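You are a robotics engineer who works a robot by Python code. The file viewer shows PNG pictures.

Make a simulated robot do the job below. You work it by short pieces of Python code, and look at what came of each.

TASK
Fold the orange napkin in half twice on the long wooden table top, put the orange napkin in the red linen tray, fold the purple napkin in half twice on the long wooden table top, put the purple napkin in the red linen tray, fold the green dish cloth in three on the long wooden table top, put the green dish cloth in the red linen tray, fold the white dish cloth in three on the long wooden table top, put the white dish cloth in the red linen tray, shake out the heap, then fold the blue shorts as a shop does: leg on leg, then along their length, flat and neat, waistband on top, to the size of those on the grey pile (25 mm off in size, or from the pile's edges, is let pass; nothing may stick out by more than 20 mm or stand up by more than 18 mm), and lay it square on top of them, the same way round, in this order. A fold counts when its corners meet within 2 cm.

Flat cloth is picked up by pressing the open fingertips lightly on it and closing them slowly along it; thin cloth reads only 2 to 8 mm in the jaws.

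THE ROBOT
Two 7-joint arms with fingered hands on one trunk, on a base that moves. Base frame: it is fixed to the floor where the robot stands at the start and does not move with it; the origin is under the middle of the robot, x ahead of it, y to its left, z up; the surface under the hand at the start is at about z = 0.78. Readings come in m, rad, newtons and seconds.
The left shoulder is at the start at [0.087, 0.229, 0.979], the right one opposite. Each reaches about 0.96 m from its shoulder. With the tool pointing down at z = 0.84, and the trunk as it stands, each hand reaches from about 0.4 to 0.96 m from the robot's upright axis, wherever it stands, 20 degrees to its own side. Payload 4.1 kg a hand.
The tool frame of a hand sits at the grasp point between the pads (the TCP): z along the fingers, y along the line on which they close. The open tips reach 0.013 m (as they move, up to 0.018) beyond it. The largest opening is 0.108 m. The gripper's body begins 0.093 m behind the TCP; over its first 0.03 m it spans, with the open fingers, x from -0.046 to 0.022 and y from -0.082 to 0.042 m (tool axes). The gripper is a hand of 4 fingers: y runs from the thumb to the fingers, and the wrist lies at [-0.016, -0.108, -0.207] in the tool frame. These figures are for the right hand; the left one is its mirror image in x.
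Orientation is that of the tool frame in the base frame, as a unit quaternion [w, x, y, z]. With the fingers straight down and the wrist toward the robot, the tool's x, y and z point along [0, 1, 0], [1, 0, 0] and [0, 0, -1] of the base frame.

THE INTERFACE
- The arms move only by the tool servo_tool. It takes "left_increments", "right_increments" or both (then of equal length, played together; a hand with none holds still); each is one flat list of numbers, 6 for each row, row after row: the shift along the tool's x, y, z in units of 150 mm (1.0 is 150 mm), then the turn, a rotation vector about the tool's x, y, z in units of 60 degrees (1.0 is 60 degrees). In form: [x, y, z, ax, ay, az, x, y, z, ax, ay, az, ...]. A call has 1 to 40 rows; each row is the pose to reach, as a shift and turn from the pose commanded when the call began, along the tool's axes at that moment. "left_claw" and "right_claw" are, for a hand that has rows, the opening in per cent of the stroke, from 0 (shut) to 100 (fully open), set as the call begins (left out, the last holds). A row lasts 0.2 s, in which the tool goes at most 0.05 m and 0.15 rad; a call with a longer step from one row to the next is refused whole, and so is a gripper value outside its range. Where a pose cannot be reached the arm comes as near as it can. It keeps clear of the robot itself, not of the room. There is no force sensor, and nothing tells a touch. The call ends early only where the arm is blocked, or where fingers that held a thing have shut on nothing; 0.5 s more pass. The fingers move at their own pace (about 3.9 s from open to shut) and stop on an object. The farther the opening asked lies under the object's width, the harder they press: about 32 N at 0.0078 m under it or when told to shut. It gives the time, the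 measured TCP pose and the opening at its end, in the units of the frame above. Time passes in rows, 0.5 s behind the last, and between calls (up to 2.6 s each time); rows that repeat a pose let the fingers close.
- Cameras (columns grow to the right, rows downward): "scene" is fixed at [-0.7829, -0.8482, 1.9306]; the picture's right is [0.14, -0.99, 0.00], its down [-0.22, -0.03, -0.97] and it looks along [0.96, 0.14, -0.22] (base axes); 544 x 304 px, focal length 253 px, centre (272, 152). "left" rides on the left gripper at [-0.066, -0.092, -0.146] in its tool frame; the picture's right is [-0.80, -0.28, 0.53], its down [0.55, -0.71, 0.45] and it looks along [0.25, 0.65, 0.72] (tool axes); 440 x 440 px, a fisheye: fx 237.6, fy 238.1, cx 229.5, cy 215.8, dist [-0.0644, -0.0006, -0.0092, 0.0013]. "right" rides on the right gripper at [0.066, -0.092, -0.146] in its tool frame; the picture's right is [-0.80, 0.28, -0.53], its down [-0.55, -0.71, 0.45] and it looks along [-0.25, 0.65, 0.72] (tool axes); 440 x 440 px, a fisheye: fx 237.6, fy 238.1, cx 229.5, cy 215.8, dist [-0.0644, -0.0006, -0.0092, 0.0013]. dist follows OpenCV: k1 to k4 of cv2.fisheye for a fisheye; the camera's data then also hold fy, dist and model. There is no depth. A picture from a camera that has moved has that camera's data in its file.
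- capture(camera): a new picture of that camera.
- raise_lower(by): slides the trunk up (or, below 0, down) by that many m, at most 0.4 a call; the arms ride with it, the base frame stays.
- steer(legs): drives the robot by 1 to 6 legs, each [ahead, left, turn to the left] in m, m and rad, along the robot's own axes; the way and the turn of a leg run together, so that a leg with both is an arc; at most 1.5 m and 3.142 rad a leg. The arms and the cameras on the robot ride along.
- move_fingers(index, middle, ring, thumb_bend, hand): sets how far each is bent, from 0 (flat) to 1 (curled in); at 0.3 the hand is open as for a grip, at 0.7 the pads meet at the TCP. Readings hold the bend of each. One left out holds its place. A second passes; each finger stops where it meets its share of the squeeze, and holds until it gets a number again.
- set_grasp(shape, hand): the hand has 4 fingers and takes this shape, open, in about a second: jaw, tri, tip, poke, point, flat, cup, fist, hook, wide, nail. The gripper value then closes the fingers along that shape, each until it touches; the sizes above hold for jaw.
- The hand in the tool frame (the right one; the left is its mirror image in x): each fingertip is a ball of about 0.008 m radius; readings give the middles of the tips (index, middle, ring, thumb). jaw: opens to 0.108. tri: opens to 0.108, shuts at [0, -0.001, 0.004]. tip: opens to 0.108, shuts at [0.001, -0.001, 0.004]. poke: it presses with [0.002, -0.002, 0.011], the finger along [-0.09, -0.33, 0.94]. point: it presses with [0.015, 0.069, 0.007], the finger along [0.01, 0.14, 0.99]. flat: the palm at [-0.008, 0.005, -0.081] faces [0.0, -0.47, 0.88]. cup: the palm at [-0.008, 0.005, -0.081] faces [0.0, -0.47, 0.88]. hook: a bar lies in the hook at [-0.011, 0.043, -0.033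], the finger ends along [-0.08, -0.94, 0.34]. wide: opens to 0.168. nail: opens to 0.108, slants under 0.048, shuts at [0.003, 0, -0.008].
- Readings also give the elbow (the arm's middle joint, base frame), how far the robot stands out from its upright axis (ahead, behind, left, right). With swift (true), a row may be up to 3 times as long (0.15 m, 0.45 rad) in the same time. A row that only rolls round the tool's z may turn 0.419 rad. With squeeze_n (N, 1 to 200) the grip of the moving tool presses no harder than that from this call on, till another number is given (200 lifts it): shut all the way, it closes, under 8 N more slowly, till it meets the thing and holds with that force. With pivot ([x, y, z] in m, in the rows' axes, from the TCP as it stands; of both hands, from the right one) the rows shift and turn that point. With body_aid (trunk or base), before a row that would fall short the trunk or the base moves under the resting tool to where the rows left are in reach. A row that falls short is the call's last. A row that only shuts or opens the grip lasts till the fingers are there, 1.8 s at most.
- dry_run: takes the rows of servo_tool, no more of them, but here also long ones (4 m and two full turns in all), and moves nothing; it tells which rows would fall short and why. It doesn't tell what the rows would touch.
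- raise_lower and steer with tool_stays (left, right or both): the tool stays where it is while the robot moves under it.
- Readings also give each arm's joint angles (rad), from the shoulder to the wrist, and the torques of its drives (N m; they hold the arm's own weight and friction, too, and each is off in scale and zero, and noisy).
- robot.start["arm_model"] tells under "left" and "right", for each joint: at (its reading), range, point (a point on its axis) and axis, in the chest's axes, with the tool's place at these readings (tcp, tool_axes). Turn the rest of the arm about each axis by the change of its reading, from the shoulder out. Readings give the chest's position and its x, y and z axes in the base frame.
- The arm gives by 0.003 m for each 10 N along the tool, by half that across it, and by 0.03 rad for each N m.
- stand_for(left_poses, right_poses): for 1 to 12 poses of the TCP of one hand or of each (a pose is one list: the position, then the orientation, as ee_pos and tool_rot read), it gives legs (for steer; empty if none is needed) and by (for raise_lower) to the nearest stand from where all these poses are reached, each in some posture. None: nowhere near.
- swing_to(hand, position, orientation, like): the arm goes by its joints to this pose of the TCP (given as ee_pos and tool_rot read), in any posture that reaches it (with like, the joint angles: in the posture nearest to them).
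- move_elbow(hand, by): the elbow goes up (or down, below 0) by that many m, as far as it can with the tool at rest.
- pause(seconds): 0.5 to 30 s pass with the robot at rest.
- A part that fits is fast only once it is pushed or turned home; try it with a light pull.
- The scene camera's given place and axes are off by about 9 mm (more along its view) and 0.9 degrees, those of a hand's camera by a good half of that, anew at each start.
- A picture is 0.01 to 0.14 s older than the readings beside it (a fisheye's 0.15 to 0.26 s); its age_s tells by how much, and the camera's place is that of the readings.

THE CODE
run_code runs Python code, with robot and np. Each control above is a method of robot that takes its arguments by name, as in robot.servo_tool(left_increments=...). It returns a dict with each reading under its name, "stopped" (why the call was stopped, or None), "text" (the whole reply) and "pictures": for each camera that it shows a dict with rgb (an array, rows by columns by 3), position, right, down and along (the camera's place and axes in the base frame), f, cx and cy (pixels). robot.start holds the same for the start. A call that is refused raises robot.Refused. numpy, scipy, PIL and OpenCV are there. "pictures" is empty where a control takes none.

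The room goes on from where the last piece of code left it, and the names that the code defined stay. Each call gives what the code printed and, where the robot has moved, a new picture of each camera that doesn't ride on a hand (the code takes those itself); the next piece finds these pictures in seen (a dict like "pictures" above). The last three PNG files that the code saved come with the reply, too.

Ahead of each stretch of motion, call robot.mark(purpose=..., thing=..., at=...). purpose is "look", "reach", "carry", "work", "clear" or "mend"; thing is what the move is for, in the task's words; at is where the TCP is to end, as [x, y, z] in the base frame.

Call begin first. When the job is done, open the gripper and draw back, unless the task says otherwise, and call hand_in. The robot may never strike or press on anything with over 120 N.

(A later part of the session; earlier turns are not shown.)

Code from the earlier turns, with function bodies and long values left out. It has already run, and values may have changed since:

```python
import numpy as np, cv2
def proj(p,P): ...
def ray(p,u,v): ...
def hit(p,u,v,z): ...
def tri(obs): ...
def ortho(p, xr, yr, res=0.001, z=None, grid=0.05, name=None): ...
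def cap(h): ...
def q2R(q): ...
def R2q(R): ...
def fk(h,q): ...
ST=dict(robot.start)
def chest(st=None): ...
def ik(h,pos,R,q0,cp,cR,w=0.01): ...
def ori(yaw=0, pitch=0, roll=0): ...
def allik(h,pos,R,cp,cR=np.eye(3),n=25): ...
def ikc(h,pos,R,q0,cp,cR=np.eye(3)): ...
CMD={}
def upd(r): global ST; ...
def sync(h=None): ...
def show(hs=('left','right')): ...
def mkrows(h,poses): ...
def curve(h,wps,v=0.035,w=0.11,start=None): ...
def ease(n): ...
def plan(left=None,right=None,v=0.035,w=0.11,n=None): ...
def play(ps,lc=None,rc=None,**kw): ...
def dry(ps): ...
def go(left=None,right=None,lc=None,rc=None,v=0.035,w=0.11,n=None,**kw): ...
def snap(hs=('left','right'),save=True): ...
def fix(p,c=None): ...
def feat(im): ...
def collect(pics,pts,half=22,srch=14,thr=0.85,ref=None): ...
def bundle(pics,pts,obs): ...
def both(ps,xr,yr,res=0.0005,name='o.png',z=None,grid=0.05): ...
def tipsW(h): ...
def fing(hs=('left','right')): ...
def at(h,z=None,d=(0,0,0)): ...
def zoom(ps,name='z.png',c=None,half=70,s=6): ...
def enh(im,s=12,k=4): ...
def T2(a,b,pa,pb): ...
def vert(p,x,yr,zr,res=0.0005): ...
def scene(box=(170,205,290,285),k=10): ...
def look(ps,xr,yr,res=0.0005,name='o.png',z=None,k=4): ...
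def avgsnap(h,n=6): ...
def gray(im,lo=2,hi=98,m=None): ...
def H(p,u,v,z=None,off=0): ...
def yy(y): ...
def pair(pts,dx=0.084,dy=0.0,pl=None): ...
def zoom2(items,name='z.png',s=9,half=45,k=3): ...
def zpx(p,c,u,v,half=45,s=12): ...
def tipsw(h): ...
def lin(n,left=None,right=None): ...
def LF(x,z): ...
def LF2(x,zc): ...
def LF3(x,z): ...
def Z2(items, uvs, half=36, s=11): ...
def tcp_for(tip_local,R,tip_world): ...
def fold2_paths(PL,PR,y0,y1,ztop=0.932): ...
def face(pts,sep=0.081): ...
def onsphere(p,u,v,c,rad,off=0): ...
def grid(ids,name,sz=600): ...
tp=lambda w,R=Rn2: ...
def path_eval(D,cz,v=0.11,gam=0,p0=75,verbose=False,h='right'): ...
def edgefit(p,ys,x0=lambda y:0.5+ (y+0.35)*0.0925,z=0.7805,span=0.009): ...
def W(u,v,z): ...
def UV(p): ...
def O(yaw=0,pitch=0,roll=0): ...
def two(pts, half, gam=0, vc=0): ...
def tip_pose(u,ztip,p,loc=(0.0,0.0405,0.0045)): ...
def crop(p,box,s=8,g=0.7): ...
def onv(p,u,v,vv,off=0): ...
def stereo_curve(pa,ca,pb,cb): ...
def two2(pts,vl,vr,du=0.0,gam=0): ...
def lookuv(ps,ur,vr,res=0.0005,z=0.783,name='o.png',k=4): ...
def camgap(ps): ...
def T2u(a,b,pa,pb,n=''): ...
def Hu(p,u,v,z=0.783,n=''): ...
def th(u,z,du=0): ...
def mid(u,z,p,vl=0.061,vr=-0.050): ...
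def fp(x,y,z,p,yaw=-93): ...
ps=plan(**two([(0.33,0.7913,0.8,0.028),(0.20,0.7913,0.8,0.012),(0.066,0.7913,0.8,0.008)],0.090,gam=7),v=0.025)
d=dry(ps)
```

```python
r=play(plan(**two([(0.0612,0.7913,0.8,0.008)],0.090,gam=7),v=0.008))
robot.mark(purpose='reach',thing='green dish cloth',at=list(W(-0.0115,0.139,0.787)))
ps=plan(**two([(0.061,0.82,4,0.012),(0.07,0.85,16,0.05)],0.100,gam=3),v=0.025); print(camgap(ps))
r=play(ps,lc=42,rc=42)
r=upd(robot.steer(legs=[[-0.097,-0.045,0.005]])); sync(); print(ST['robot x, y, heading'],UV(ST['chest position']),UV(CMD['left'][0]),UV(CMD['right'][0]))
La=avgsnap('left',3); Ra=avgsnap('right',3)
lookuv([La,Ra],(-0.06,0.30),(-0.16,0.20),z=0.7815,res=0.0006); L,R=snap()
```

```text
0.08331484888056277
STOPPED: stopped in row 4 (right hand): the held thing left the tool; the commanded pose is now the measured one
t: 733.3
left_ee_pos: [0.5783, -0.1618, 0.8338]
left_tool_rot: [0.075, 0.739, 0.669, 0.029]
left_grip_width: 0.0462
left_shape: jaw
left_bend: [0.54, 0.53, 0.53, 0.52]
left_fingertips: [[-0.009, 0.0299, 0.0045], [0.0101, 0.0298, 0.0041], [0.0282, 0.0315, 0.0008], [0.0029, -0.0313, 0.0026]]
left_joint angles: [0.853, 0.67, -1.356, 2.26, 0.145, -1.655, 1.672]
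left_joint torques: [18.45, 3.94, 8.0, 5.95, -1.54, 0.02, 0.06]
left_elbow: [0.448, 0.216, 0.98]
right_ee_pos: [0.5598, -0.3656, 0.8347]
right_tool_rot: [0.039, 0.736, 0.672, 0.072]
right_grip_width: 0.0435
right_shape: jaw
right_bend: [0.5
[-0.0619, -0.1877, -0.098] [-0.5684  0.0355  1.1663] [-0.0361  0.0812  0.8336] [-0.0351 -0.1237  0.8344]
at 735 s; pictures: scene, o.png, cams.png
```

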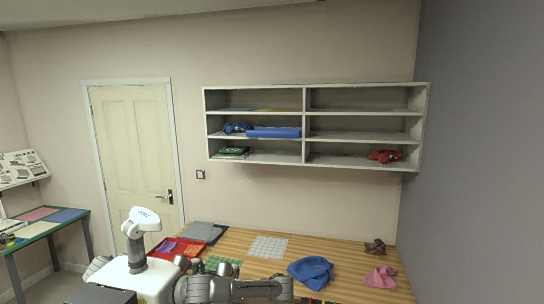

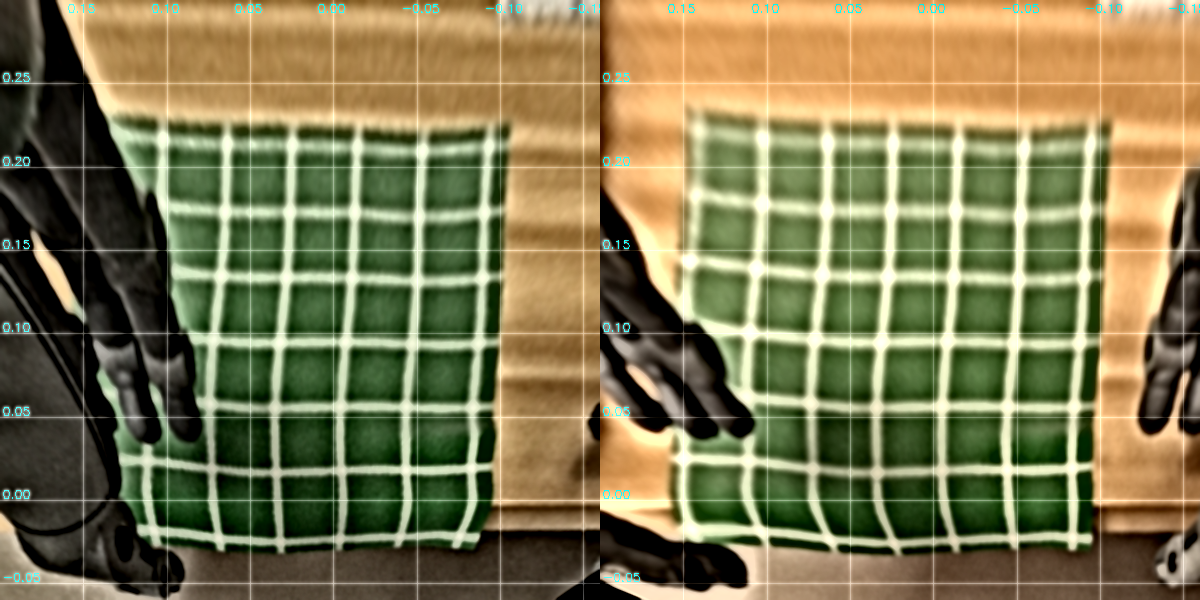

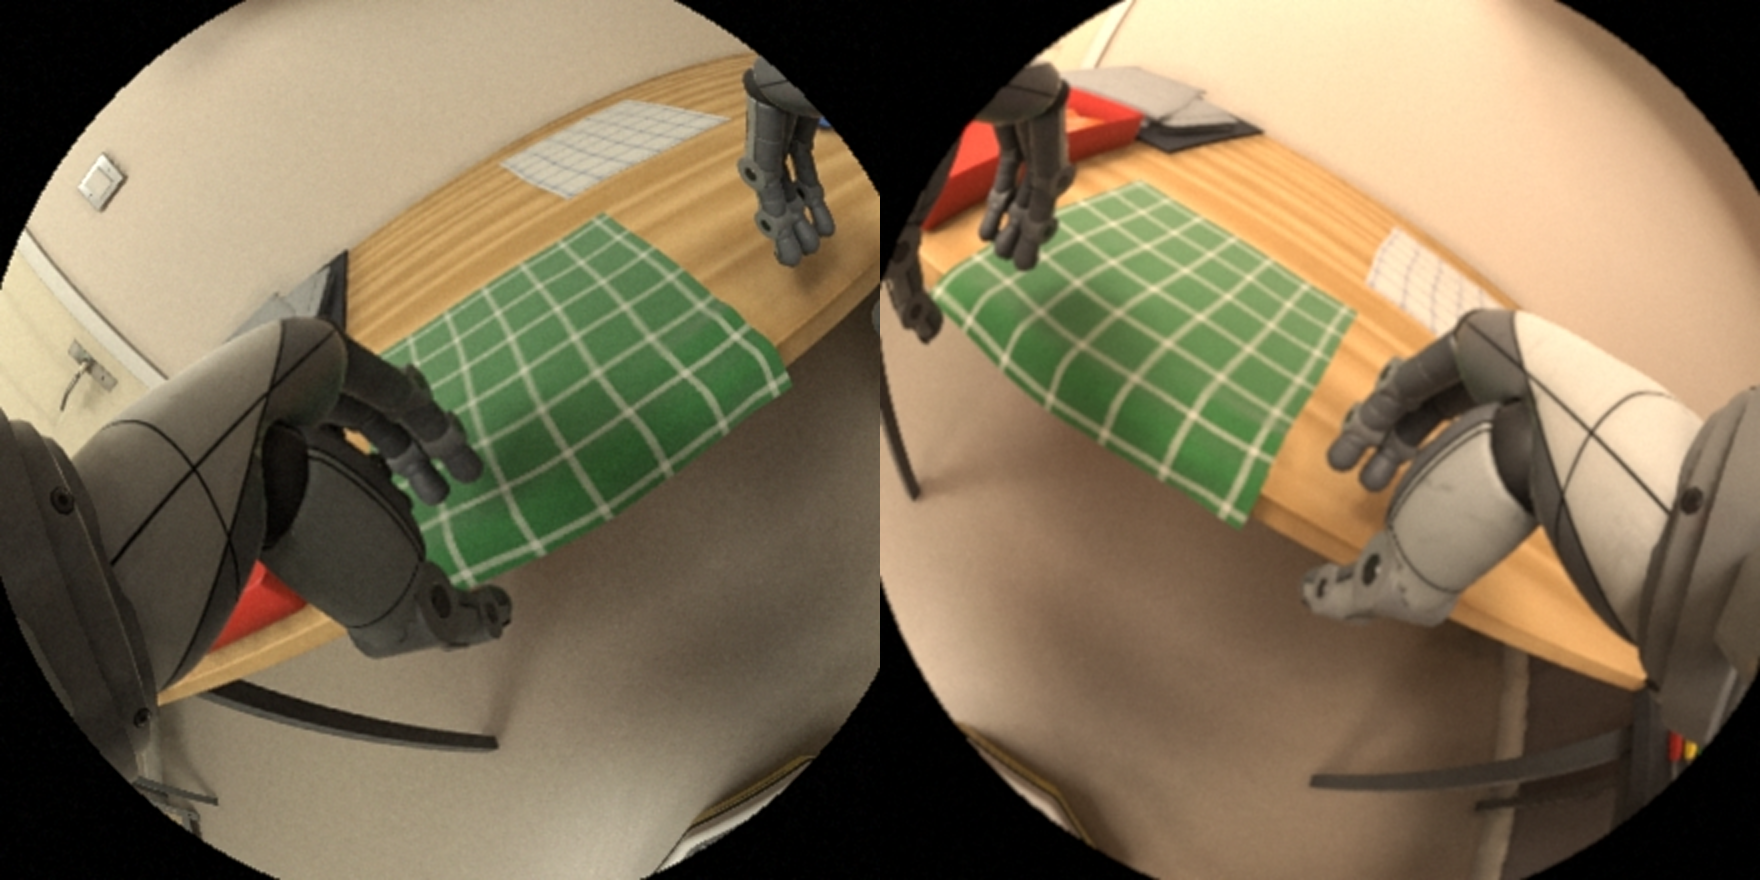

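```python
T2u(La,Ra,(792,385),(1243,528),'NR'); print('NL',onv(Ra,932,292,0.156,880))
for a,b in [((466,580),(968,325)),((541,552),(1005,366)),((608,514),(1048,403)),((668,472),(1104,441)),((726,428),(1165,477))]: T2u(La,Ra,a,b)
T2u(La,Ra,(605,212),(1358,313),'FR'); Hu(Ra,1142,180,0.7815,'FL'); Hu(La,605,212,0.7815,'FR'); Hu(Ra,1358,313,0.7815,'FR')
```

```text
NR [-0.0122 -0.0993  0.7559] 0.0011
NL [-0.0168  0.156   0.7748]
 [-0.0087  0.1176  0.7621] 0.0003
 [-0.0128  0.073   0.7584] 0.0009
 [-0.0154  0.0321  0.7602] 0.0003
 [-0.0095 -0.0072  0.7534] 0.0001
 [-0.0094 -0.0482  0.7565] 0.0002
FR [ 0.221  -0.1067  0.7829] 0.0007
FL [0.233  0.1447 0.7815]
FR [ 0.2223 -0.1072  0.7815]
FR [ 0.2255 -0.1072  0.7815]
at 735 s; pictures: none, as the robot has not moved
```

```python
robot.mark(purpose='mend',thing='green dish cloth',at=list(W(0.111,-0.075,0.7912)))
ps=plan(right=[(W(0.05,-0.09,0.835),O(0,3)),(W(0.10,-0.075,0.812),O(0,0.8)),(W(0.10,-0.075,0.7912),O(0,0.8))],left=[(W(-0.035,0.139,0.835),O(0,25))],v=0.025); print(camgap(ps))
r=play(ps)
r=play(plan(right=[(W(0.1115,-0.075,0.7912),O(0,0.8))],v=0.008))
robot.mark(purpose='reach',thing='green dish cloth',at=list(W(-0.0115,-0.084,0.787)))
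ps=plan(right=[(W(0.108,-0.076,0.82),O(0,3)),(W(0.03,-0.082,0.84),O(0,16)),(W(-0.032,-0.083,0.825),O(0,36))],left=[(W(-0.032,0.139,0.825),O(0,36))],v=0.03); print(camgap(ps))
r=play(ps); show()
La=avgsnap('left',3); Ra=avgsnap('right',3); L,R=snap()
```

```text
0.08840931829042672
0.08999999999999987
left pos [0.4857, -0.1387, 0.8253] err [-0.0001 -0.0001  0.0003] [-0.005 -0.     0.002] w 0.0462 q [ 0.71  0.76 -1.56  2.17 -0.57 -1.6   1.78] el [0.297, 0.23, 0.955]
right pos [0.4649, -0.3587, 0.8258] err [-0.0002  0.001   0.0008] [ 0.003 -0.002  0.001] w 0.0442 q [ 0.74  0.8  -1.6   2.18 -0.57 -1.58  1.82] el [0.209, -0.685, 0.97]
at 741 s; pictures: scene, cams.png
```

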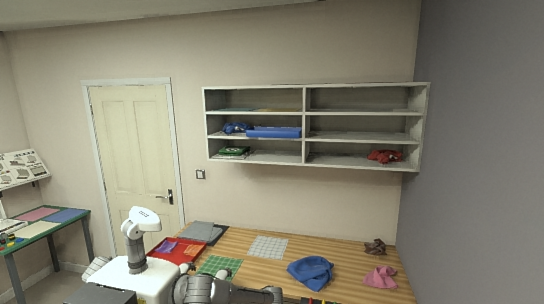

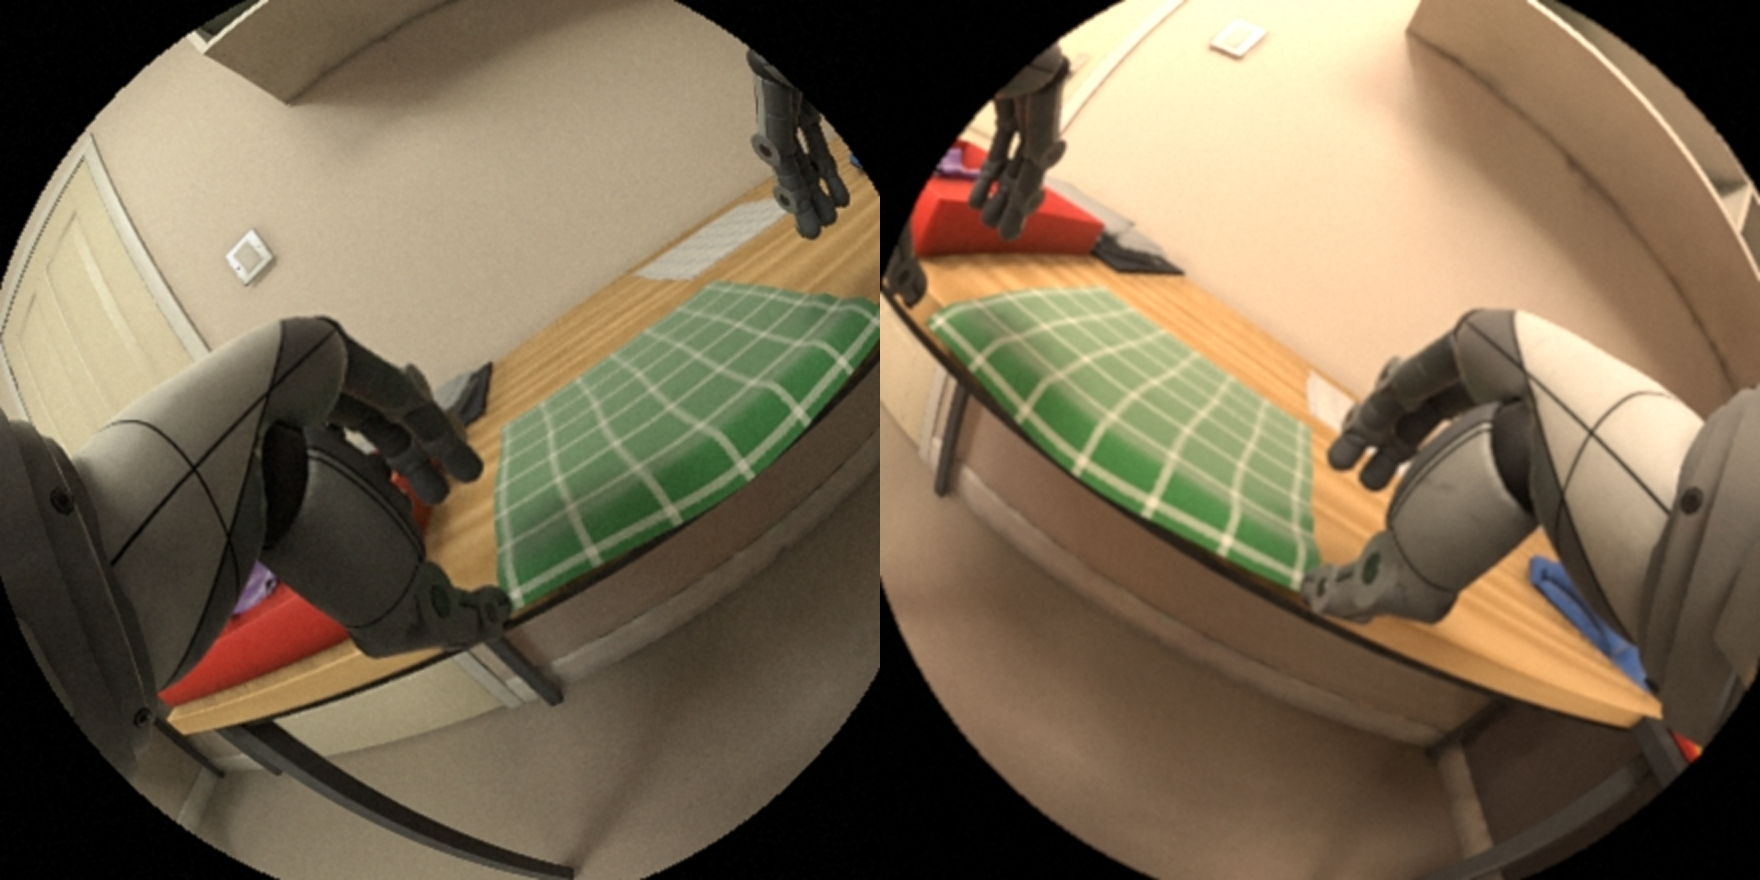

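```python
for a,b in [((517,598),(936,321)),((594,559),(975,366)),((675,518),(1023,415)),((746,471),(1080,466)),((804,418),(1151,510)),((848,368),(1226,549))]: T2u(La,Ra,a,b)
print(onv(Ra,1297,583,-0.089,880),onv(Ra,926,321,0.156,880))
```

```text
[-0.019   0.1449  0.7784] 0.001
 [-0.0129  0.107   0.7719] 0.0007
 [-0.0145  0.0659  0.7689] 0.0013
 [-0.0156  0.0262  0.7671] 0.0008
 [-0.015  -0.0139  0.7692] 0.0009
 [-0.0136 -0.0535  0.7722] 0.0008
[-0.02   -0.089   0.7801] [-0.0163  0.156   0.7731]
at 741 s; pictures: none, as the robot has not moved
```

```python
VL,VR=0.139,-0.083
ps=plan(**two2([(-0.036,0.795,52),(-0.026,0.778,64),(-0.0105,0.780,68)],VL,VR),v=0.018,w=0.09)
tt=np.array([UV(p+R_.apply([0.003,-0.031,0.003])) for p,R_ in ps['left']]); print(np.round(tt[:,[0,2]],3).tolist())
d=dry(ps)
if 'every row is in reach' in d['text']:
    r=play(ps); show()
    L,R=snap(save=False)
    T=two2([(-0.0118,0.787,68)],VL,VR); ps=lin(3,left=T['left'][0],right=T['right'][0])
    for h in ps: ps[h]+=[ps[h][-1]]*6
    r=play(ps,lc=0,rc=0,squeeze_n=20); show(); fing()
    L,R=snap(); grid([-4,-3,-2,-1],'g.png')
```

```text
[[-0.056, 0.799], [-0.056, 0.79], [-0.055, 0.778], [-0.053, 0.768], [-0.048, 0.758], [-0.04, 0.75], [-0.029, 0.749], [-0.019, 0.75]]
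every row is in reach
left fingertips at the last pose, as now bent (base frame): [[0.521, -0.151, 0.807], [0.523, -0.132, 0.807], [0.522, -0.114, 0.809], [0.498, -0.137, 0.75]]
right fingertips at the last pose, as now bent (base frame): [[0.502, -0.354, 0.807], [0.5, -0.373, 0.808], [0.496, -0.391, 0.809], [0.477, -0.364, 0.75]]
left pos [0.5072, -0.1402, 0.7809] err [0.     0.0004 0.0009] [ 0.001 -0.002 -0.002] w 0.0462 q [ 0.64  0.63 -1.69  1.63 -1.18 -1.66  2.15] el [0.28, 0.194, 0.911]
right pos [0.4857, -0.361, 0.7806] err [-0.0008  0.0007  0.0006] [ 0.002  0.001 -0.001] w 0.0442 q [ 0.64  0.65 -1.7   1.63 -1.19 -1.65  2.18] el [0.195, -0.643, 0.915]
left pos [0.505, -0.1406, 0.787] err [-0.0009 -0.0001  0.    ] [ 0.003 -0.    -0.002] w 0.0 q [ 0.64  0.64 -1.68  1.66 -1.18 -1.66  2.14] el [0.28, 0.196, 0.912]
right pos [0.4848, -0.3607, 0.7873] err [-0.0004  0.0008  0.0003] [ 0.001  0.002 -0.002] w 0.0 q [ 0.66  0.66 -1.71  1.66 -1.18 -1.66  2.16] el [0.199, -0.645, 0.919]
left w 0.0 bend [0.69, 0.7, 0.72, 0.7] tips [[-0.01, 0.0036, 0.0053], [0.0087, 0.0026, 0.0061], [0.0273, 0.0004, 0.0017], [-0.0012, -0.0109, 0.005]] tq [14.38, 4.51, 5.59, 5.24, -0.41, -0.55, 0.23]
right w 0.0 bend [0.7, 0.7, 0.72, 0.7] tips [[0.0119, 0.0012, 0.0038], [-0.0092, 0.005, 0.005], [-0.0278, -0.0002, -0.0001], [0.0014, -0.0071, 0.0039]] tq [16.81, 4.5, 6.9, 10.44, -0.92, -0.73, -0.16]
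at 746 s; pictures: scene, cams.png, g.png
```

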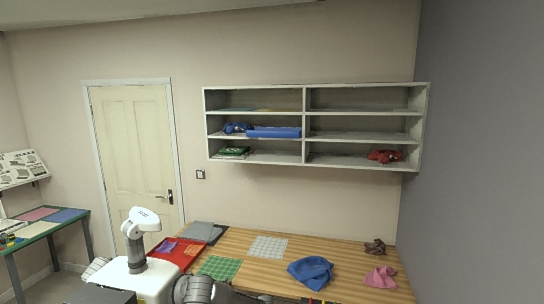

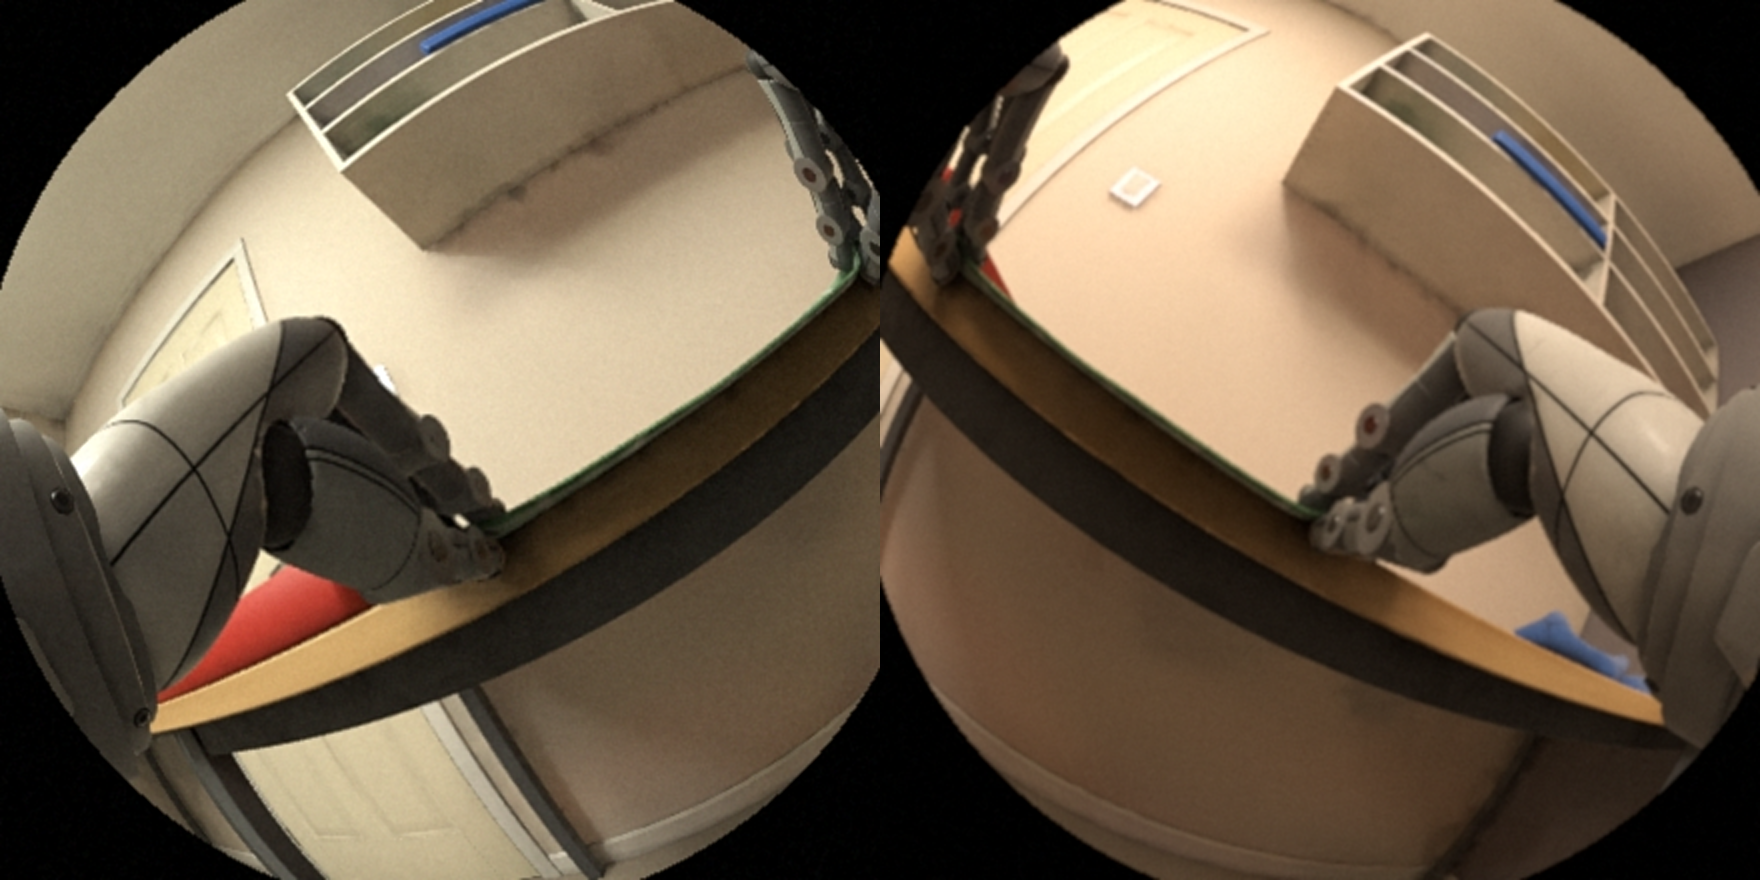

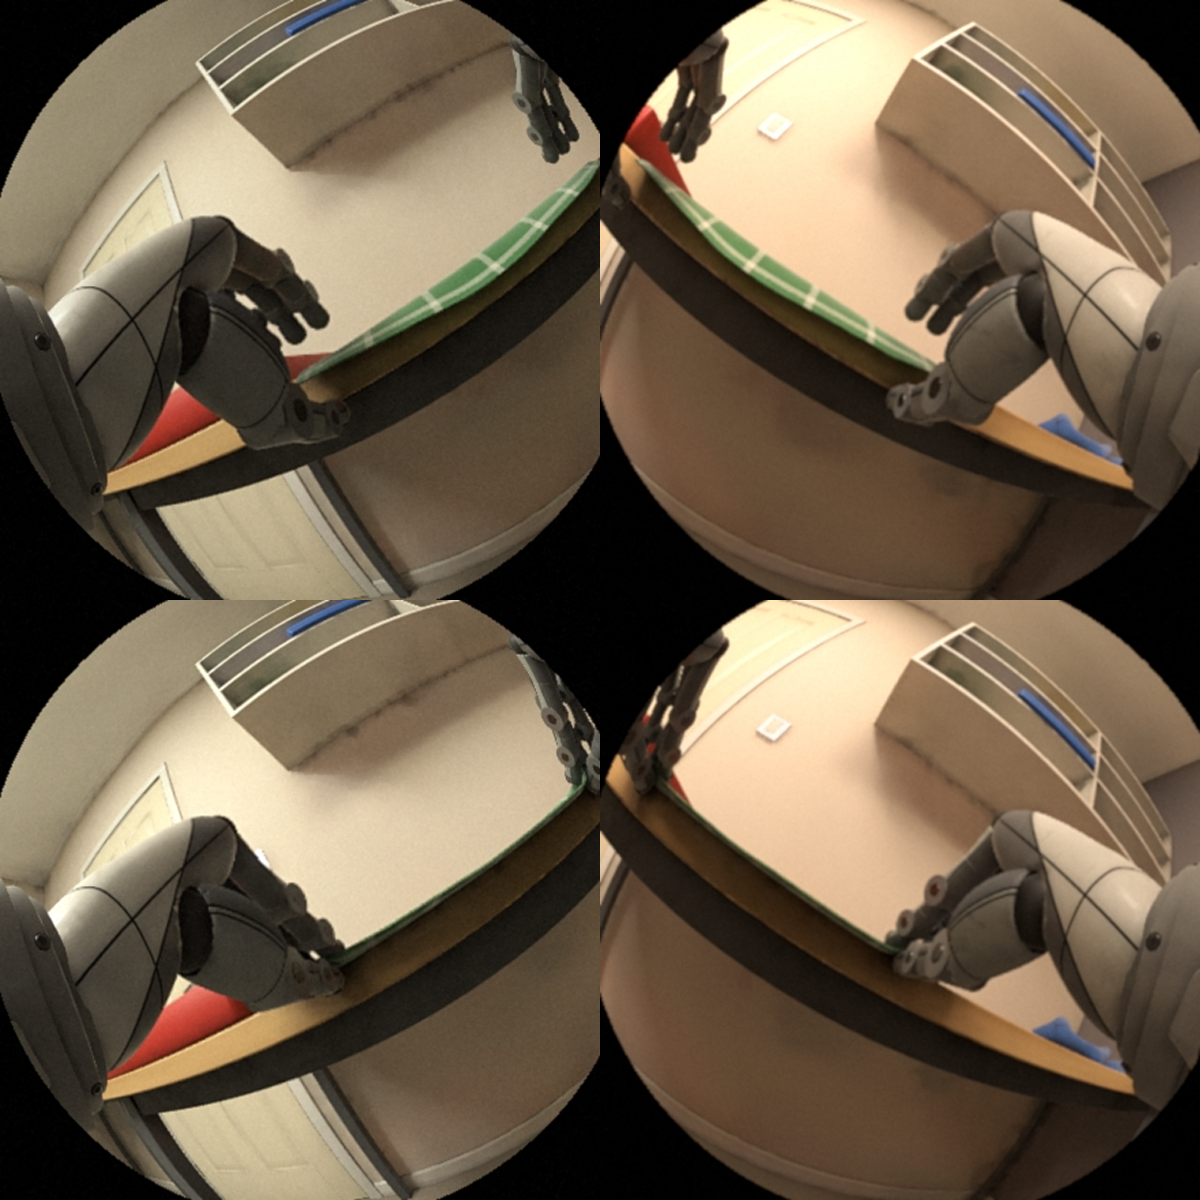

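```python
robot.mark(purpose='work',thing='green dish cloth',at=list(W(0.16,0.133,0.805)))
Ls=[];Rs=[]
for u,z,p,dv in [(-0.003,0.801,60,0),(0.055,0.853,36,-0.002),(0.11,0.905,14,-0.004),(0.148,0.942,0,-0.006)]:
    Ls.append((W(u,VL+dv,z),O(0,p))); Rs.append((W(u,VR+dv,z),O(0,p)))
ps=plan(left=Ls,right=Rs,v=0.02,w=0.09)
d=dry(ps)
if 'every row is in reach' in d['text']:
    r=play(ps); show(); fing()
    L,R=snap(); La=avgsnap('left',3); Ra=avgsnap('right',3)
    lookuv([La,Ra],(0.08,0.30),(-0.16,0.20),z=0.7815,res=0.0005)
```

```text
every row is in reach
left fingertips at the last pose, as now bent (base frame): [[0.665, -0.171, 0.938], [0.668, -0.154, 0.936], [0.667, -0.134, 0.941], [0.655, -0.161, 0.938]]
right fingertips at the last pose, as now bent (base frame): [[0.646, -0.371, 0.939], [0.647, -0.392, 0.938], [0.641, -0.41, 0.943], [0.637, -0.381, 0.939]]
left pos [0.6641, -0.1614, 0.9424] err [-0.0003 -0.      0.0004] [-0.001 -0.001 -0.003] w 0.0 q [ 1.25  0.79 -1.23  1.83  0.8  -1.36  1.36] el [0.405, 0.175, 1.13]
right pos [0.6436, -0.3805, 0.9427] err [-0.0002  0.0019  0.0007] [0.004 0.001 0.003] w 0.0 q [ 1.3   0.85 -1.3   1.84  0.84 -1.28  1.37] el [0.316, -0.656, 1.153]
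left w 0.0 bend [0.7, 0.7, 0.72, 0.7] tips [[-0.0098, 0.0012, 0.004], [0.0063, 0.0025, 0.0055], [0.0273, 0.0004, 0.0017], [-0.0012, -0.0083, 0.004]] tq [24.31, 6.98, 9.42, 0.86, -1.69, -0.29, 0.11]
right w 0.0 bend [0.67, 0.7, 0.72, 0.7] tips [[0.0086, 0.0052, 0.0047], [-0.0092, 0.005, 0.005], [-0.0278, -0.0002, -0.0001], [0.0018, -0.0037, 0.0038]] tq [26.34, 7.84, 11.13, 3.71, -2.36, -0.41, -0.17]
at 750 s; pictures: scene, cams.png, o.png
```

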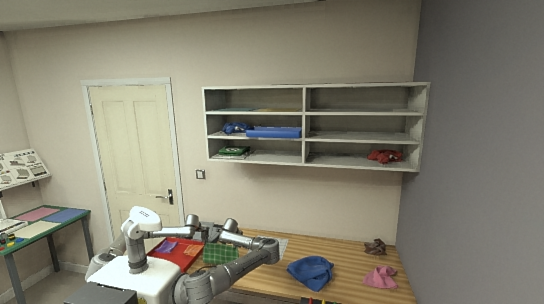

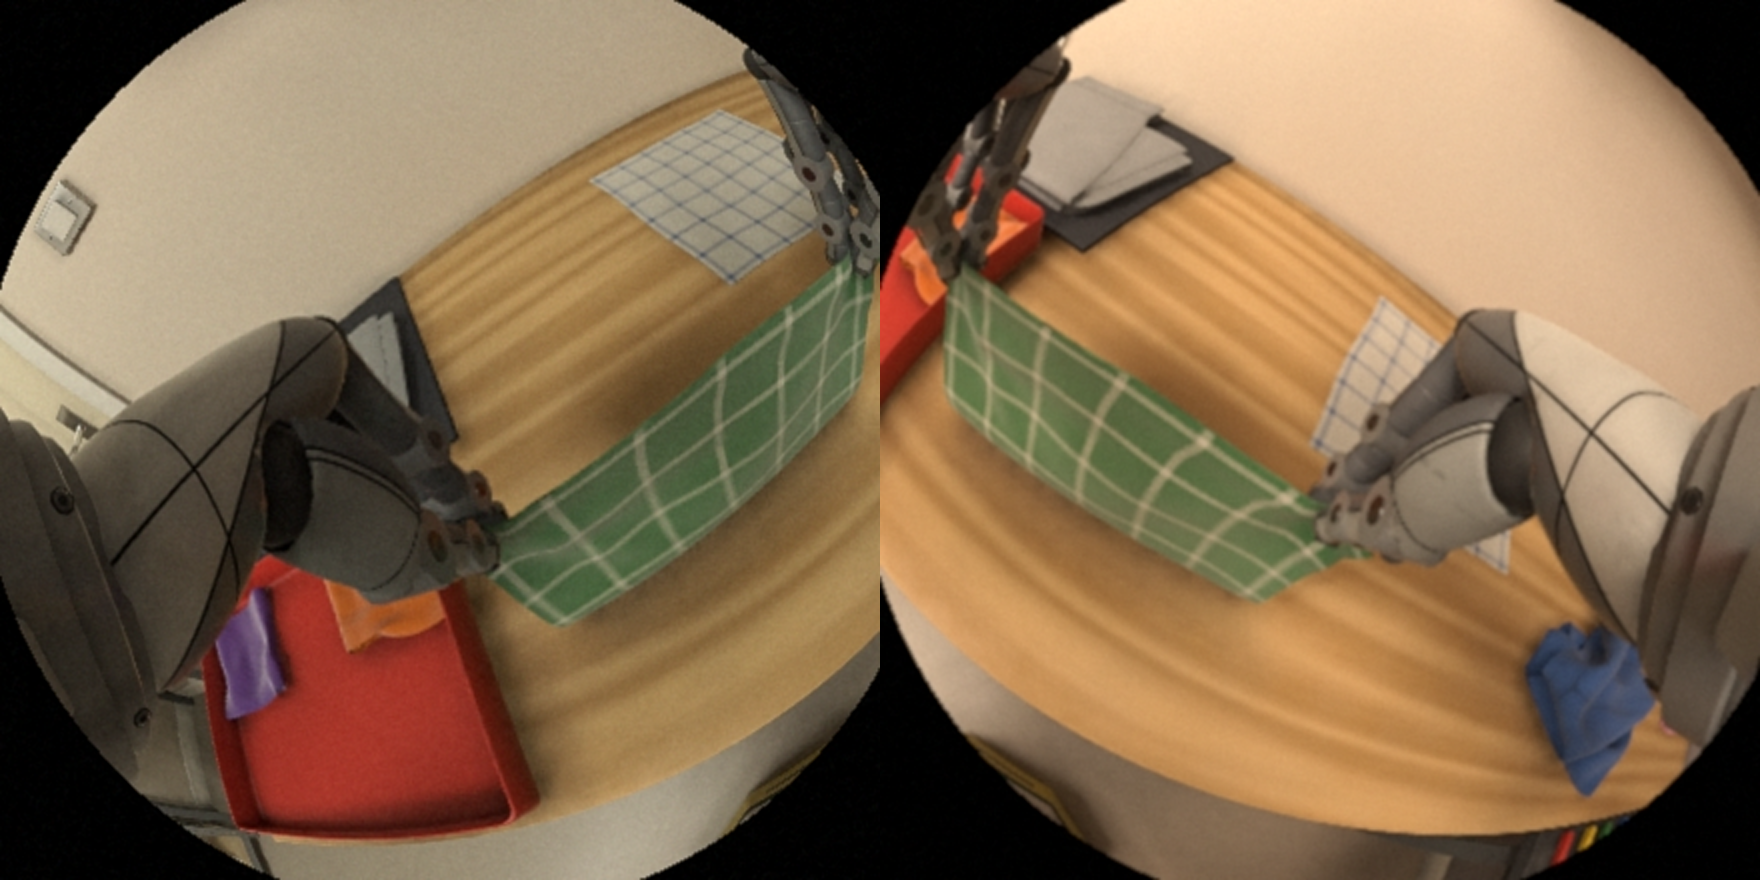

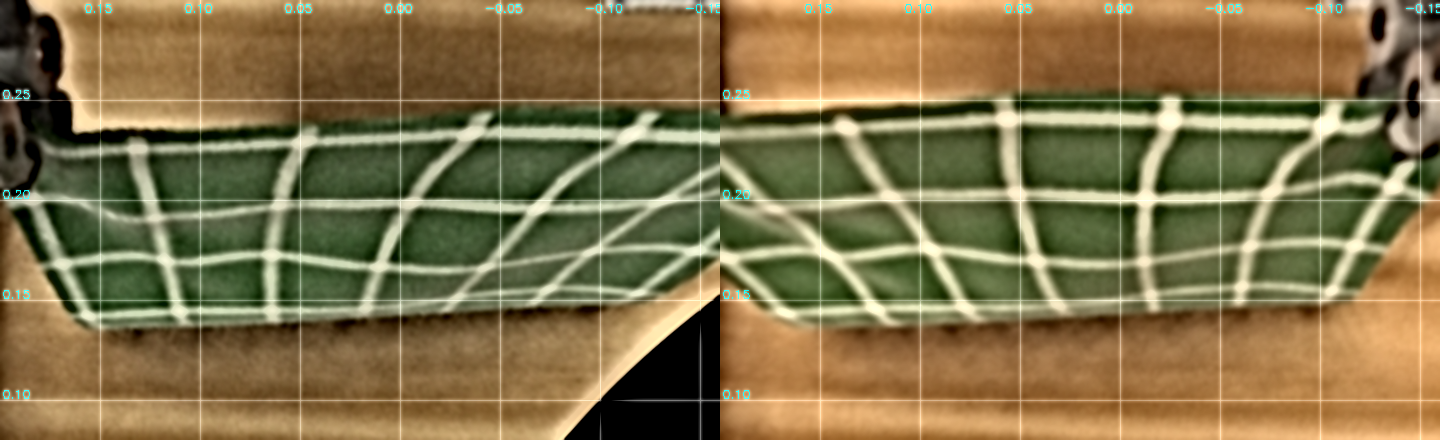

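```python
def cross(p,u,v):
    off=880 if p['hand']=='right' else 0
    return u,v
pairs={'s.007':[((641,445),(1046,335)),((721,374),(1122,381)),((789,317),(1206,442))],'s.044':[((645,483),(1034,378)),((717,417),(1101,417)),((783,360),(1166,471))],'s.083':[((662,517),(1031,422)),((720,467),(1084,459)),((777,417),(1144,508))],'s.122':[((679,547),(1030,464)),((732,501),(1081,499)),((781,455),(1136,535))]}
for k,v_ in pairs.items():
    for a,b in v_: T2u(La,Ra,a,b,k)
```

```text
s.007 [0.143  0.0581 0.9361] 0.0009
s.007 [0.1449 0.0173 0.9399] 0.0006
s.007 [ 0.1454 -0.0239  0.939 ] 0.0003
s.044 [0.1434 0.064  0.9005] 0.0009
s.044 [0.1446 0.022  0.9089] 0.0012
s.044 [ 0.139  -0.0163  0.9186] 0.0035
s.083 [0.1403 0.0648 0.8598] 0.0007
s.083 [0.1415 0.0259 0.8643] 0.0017
s.083 [ 0.1398 -0.0152  0.8674] 0.0042
s.122 [0.1347 0.0645 0.8126] 0.0003
s.122 [0.137  0.0227 0.8161] 0.0014
s.122 [ 0.1373 -0.0182  0.8228] 0.0027
at 750 s; pictures: none, as the robot has not moved
```

```python
def zz(pts):
    return dict(left=[(W(u,VL+dv,z),O(0,p)) for u,z,p,dv in pts],right=[(W(u,VR+dv,z),O(0,p)) for u,z,p,dv in pts])
ps=plan(**zz([(0.155,0.947,-7,-0.006),(0.175,0.929,-18,-0.007)]),v=0.015,w=0.08)
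d=dry(ps)
if 'every row is in reach' in d['text']:
    r=play(ps); show()
    L,R=snap(); La=avgsnap('left',3); Ra=avgsnap('right',3)
    lookuv([La,Ra],(0.08,0.30),(-0.16,0.20),z=0.7815,res=0.0005)
```

```text
every row is in reach
left fingertips at the last pose, as now bent (base frame): [[0.69, -0.175, 0.925], [0.692, -0.158, 0.923], [0.693, -0.138, 0.928], [0.682, -0.165, 0.928]]
right fingertips at the last pose, as now bent (base frame): [[0.674, -0.377, 0.923], [0.672, -0.395, 0.923], [0.668, -0.414, 0.93], [0.666, -0.383, 0.928]]
left pos [0.6904, -0.1651, 0.9297] err [-0.0008 -0.0002  0.0007] [-0.002  0.     0.   ] w 0.0 q [ 1.35  0.65 -1.19  1.45  1.18 -1.41  1.07] el [0.425, 0.117, 1.145]
right pos [0.6706, -0.3843, 0.9299] err [0.     0.0016 0.0009] [ 0.005 -0.002 -0.001] w 0.0 q [ 1.39  0.71 -1.27  1.46  1.24 -1.34  1.06] el [0.349, -0.603, 1.164]
at 752 s; pictures: scene, cams.png, o.png
```

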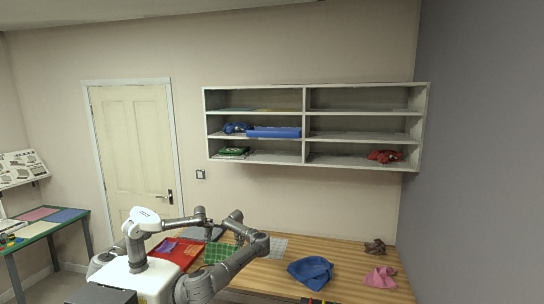

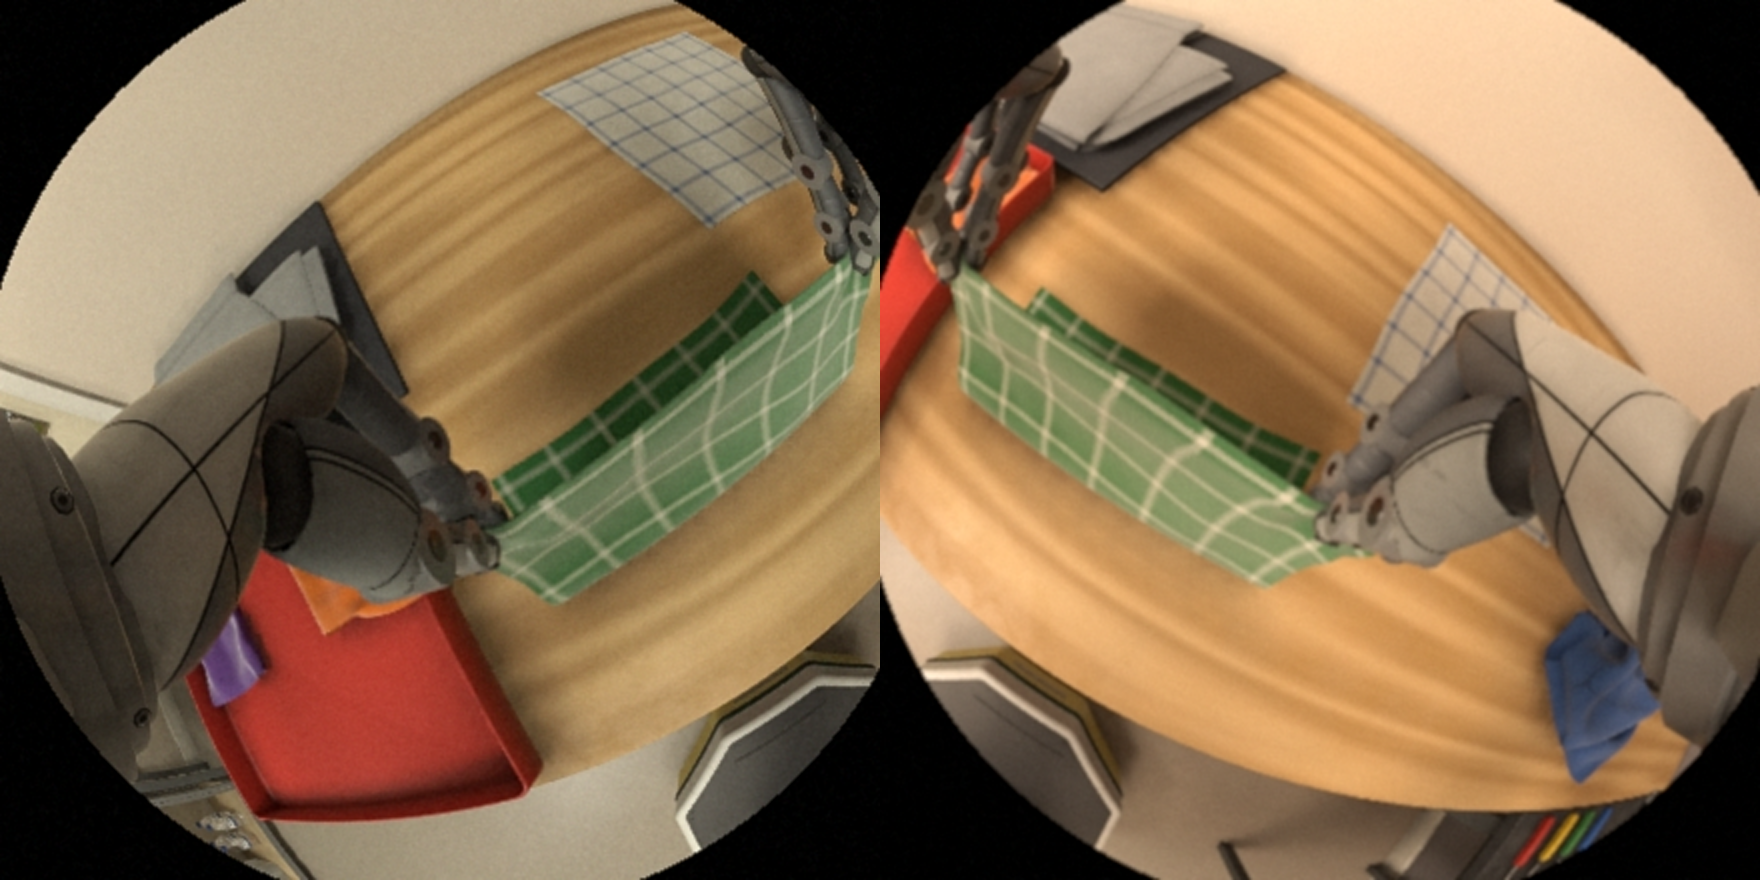

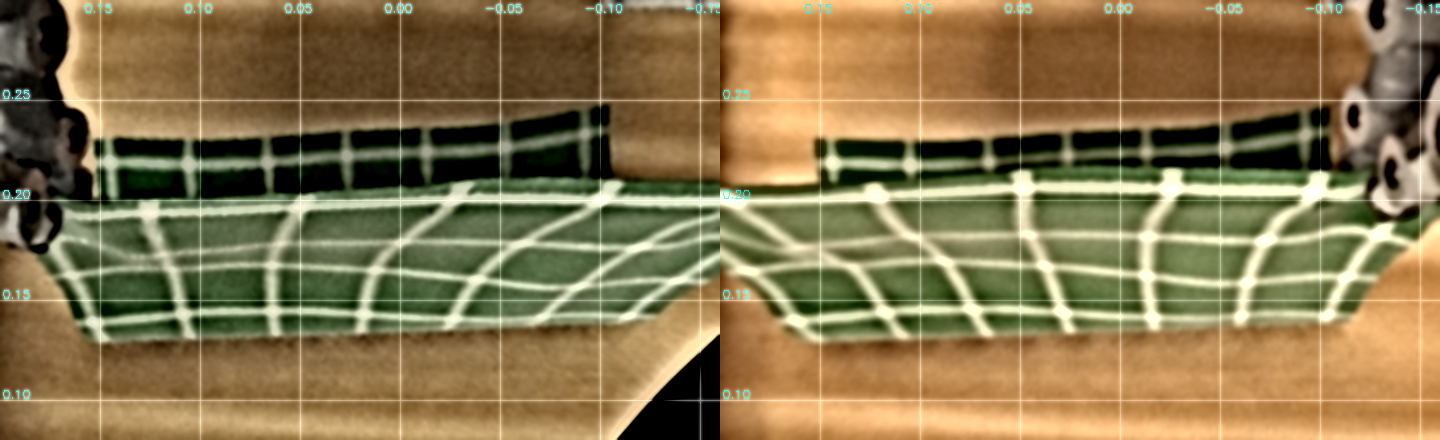

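```python
DU=0.015
def zz(pts):
    return dict(left=[(W(u,VL+dv,z),O(0,p)) for u,z,p,dv in pts],right=[(W(u+DU,VR+dv,z),O(0,p)) for u,z,p,dv in pts])
ps=plan(**zz([(0.186,0.948,-16,-0.005),(0.196,0.935,-16,-0.005),(0.212,0.903,-16,-0.005)]),v=0.012,w=0.08)
d=dry(ps)
if 'every row is in reach' in d['text']:
    r=play(ps); show()
    L,R=snap(); La=avgsnap('left',3); Ra=avgsnap('right',3)
    lookuv([La,Ra],(0.08,0.30),(-0.16,0.20),z=0.783,res=0.0005)
```

```text
every row is in reach
left fingertips at the last pose, as now bent (base frame): [[0.727, -0.176, 0.899], [0.73, -0.159, 0.897], [0.73, -0.139, 0.903], [0.719, -0.166, 0.902]]
right fingertips at the last pose, as now bent (base frame): [[0.726, -0.38, 0.897], [0.725, -0.398, 0.897], [0.72, -0.416, 0.904], [0.719, -0.386, 0.902]]
left pos [0.7276, -0.1672, 0.9033] err [-0.0007 -0.0009  0.0003] [-0.005  0.002 -0.002] w 0.0 q [ 1.34  0.58 -1.22  1.28  1.15 -1.31  0.99] el [0.428, 0.093, 1.135]
right pos [0.7226, -0.3874, 0.9037] err [0.0001 0.0013 0.0007] [-0.002  0.002 -0.002] w 0.0 q [ 1.38  0.58 -1.28  1.18  1.21 -1.25  0.92] el [0.366, -0.56, 1.148]
at 754 s; pictures: scene, cams.png, o.png
```

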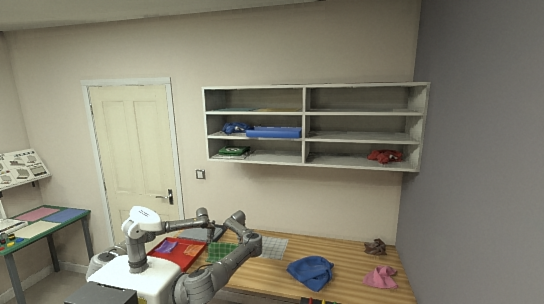

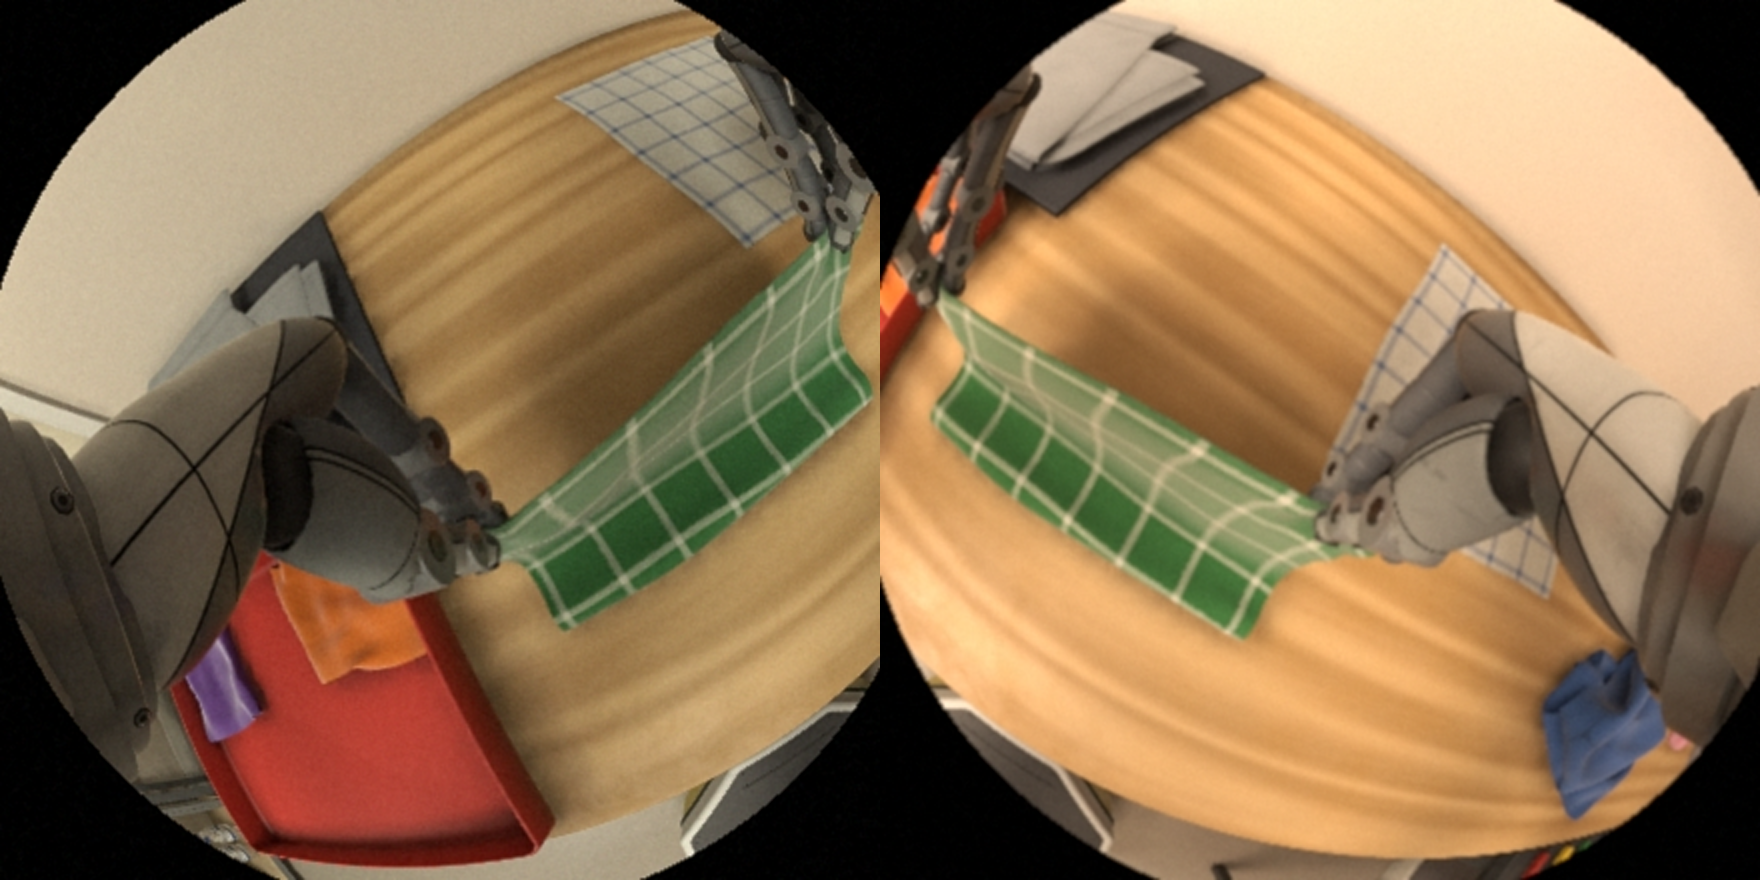

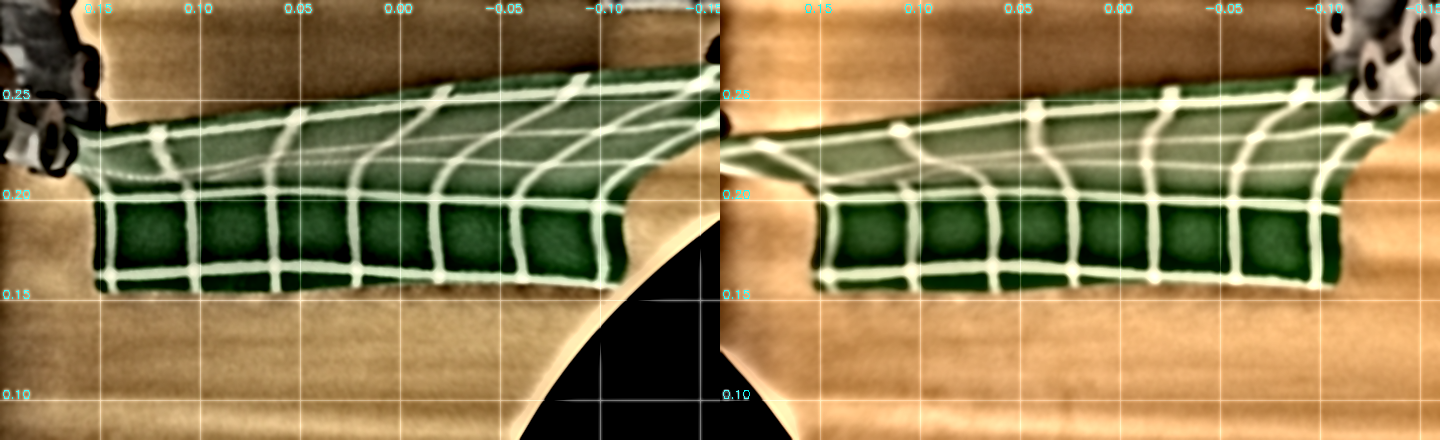

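```python
import inspect
show()
```

```text
left pos [0.7276, -0.1672, 0.9033] err [-0.0007 -0.0009  0.0003] [-0.005  0.002 -0.002] w 0.0 q [ 1.34  0.58 -1.22  1.28  1.15 -1.31  0.99] el [0.428, 0.093, 1.135]
right pos [0.7226, -0.3874, 0.9037] err [0.0001 0.0013 0.0007] [-0.002  0.002 -0.002] w 0.0 q [ 1.38  0.58 -1.28  1.18  1.21 -1.25  0.92] el [0.366, -0.56, 1.148]
at 754 s; pictures: none, as the robot has not moved
```

```python
La,Ra=snap()
lookuv([La,Ra],(0.05,0.32),(-0.18,0.22),0.0005,z=0.786)
```

```text
at 754 s; pictures: cams.png, o.png
```

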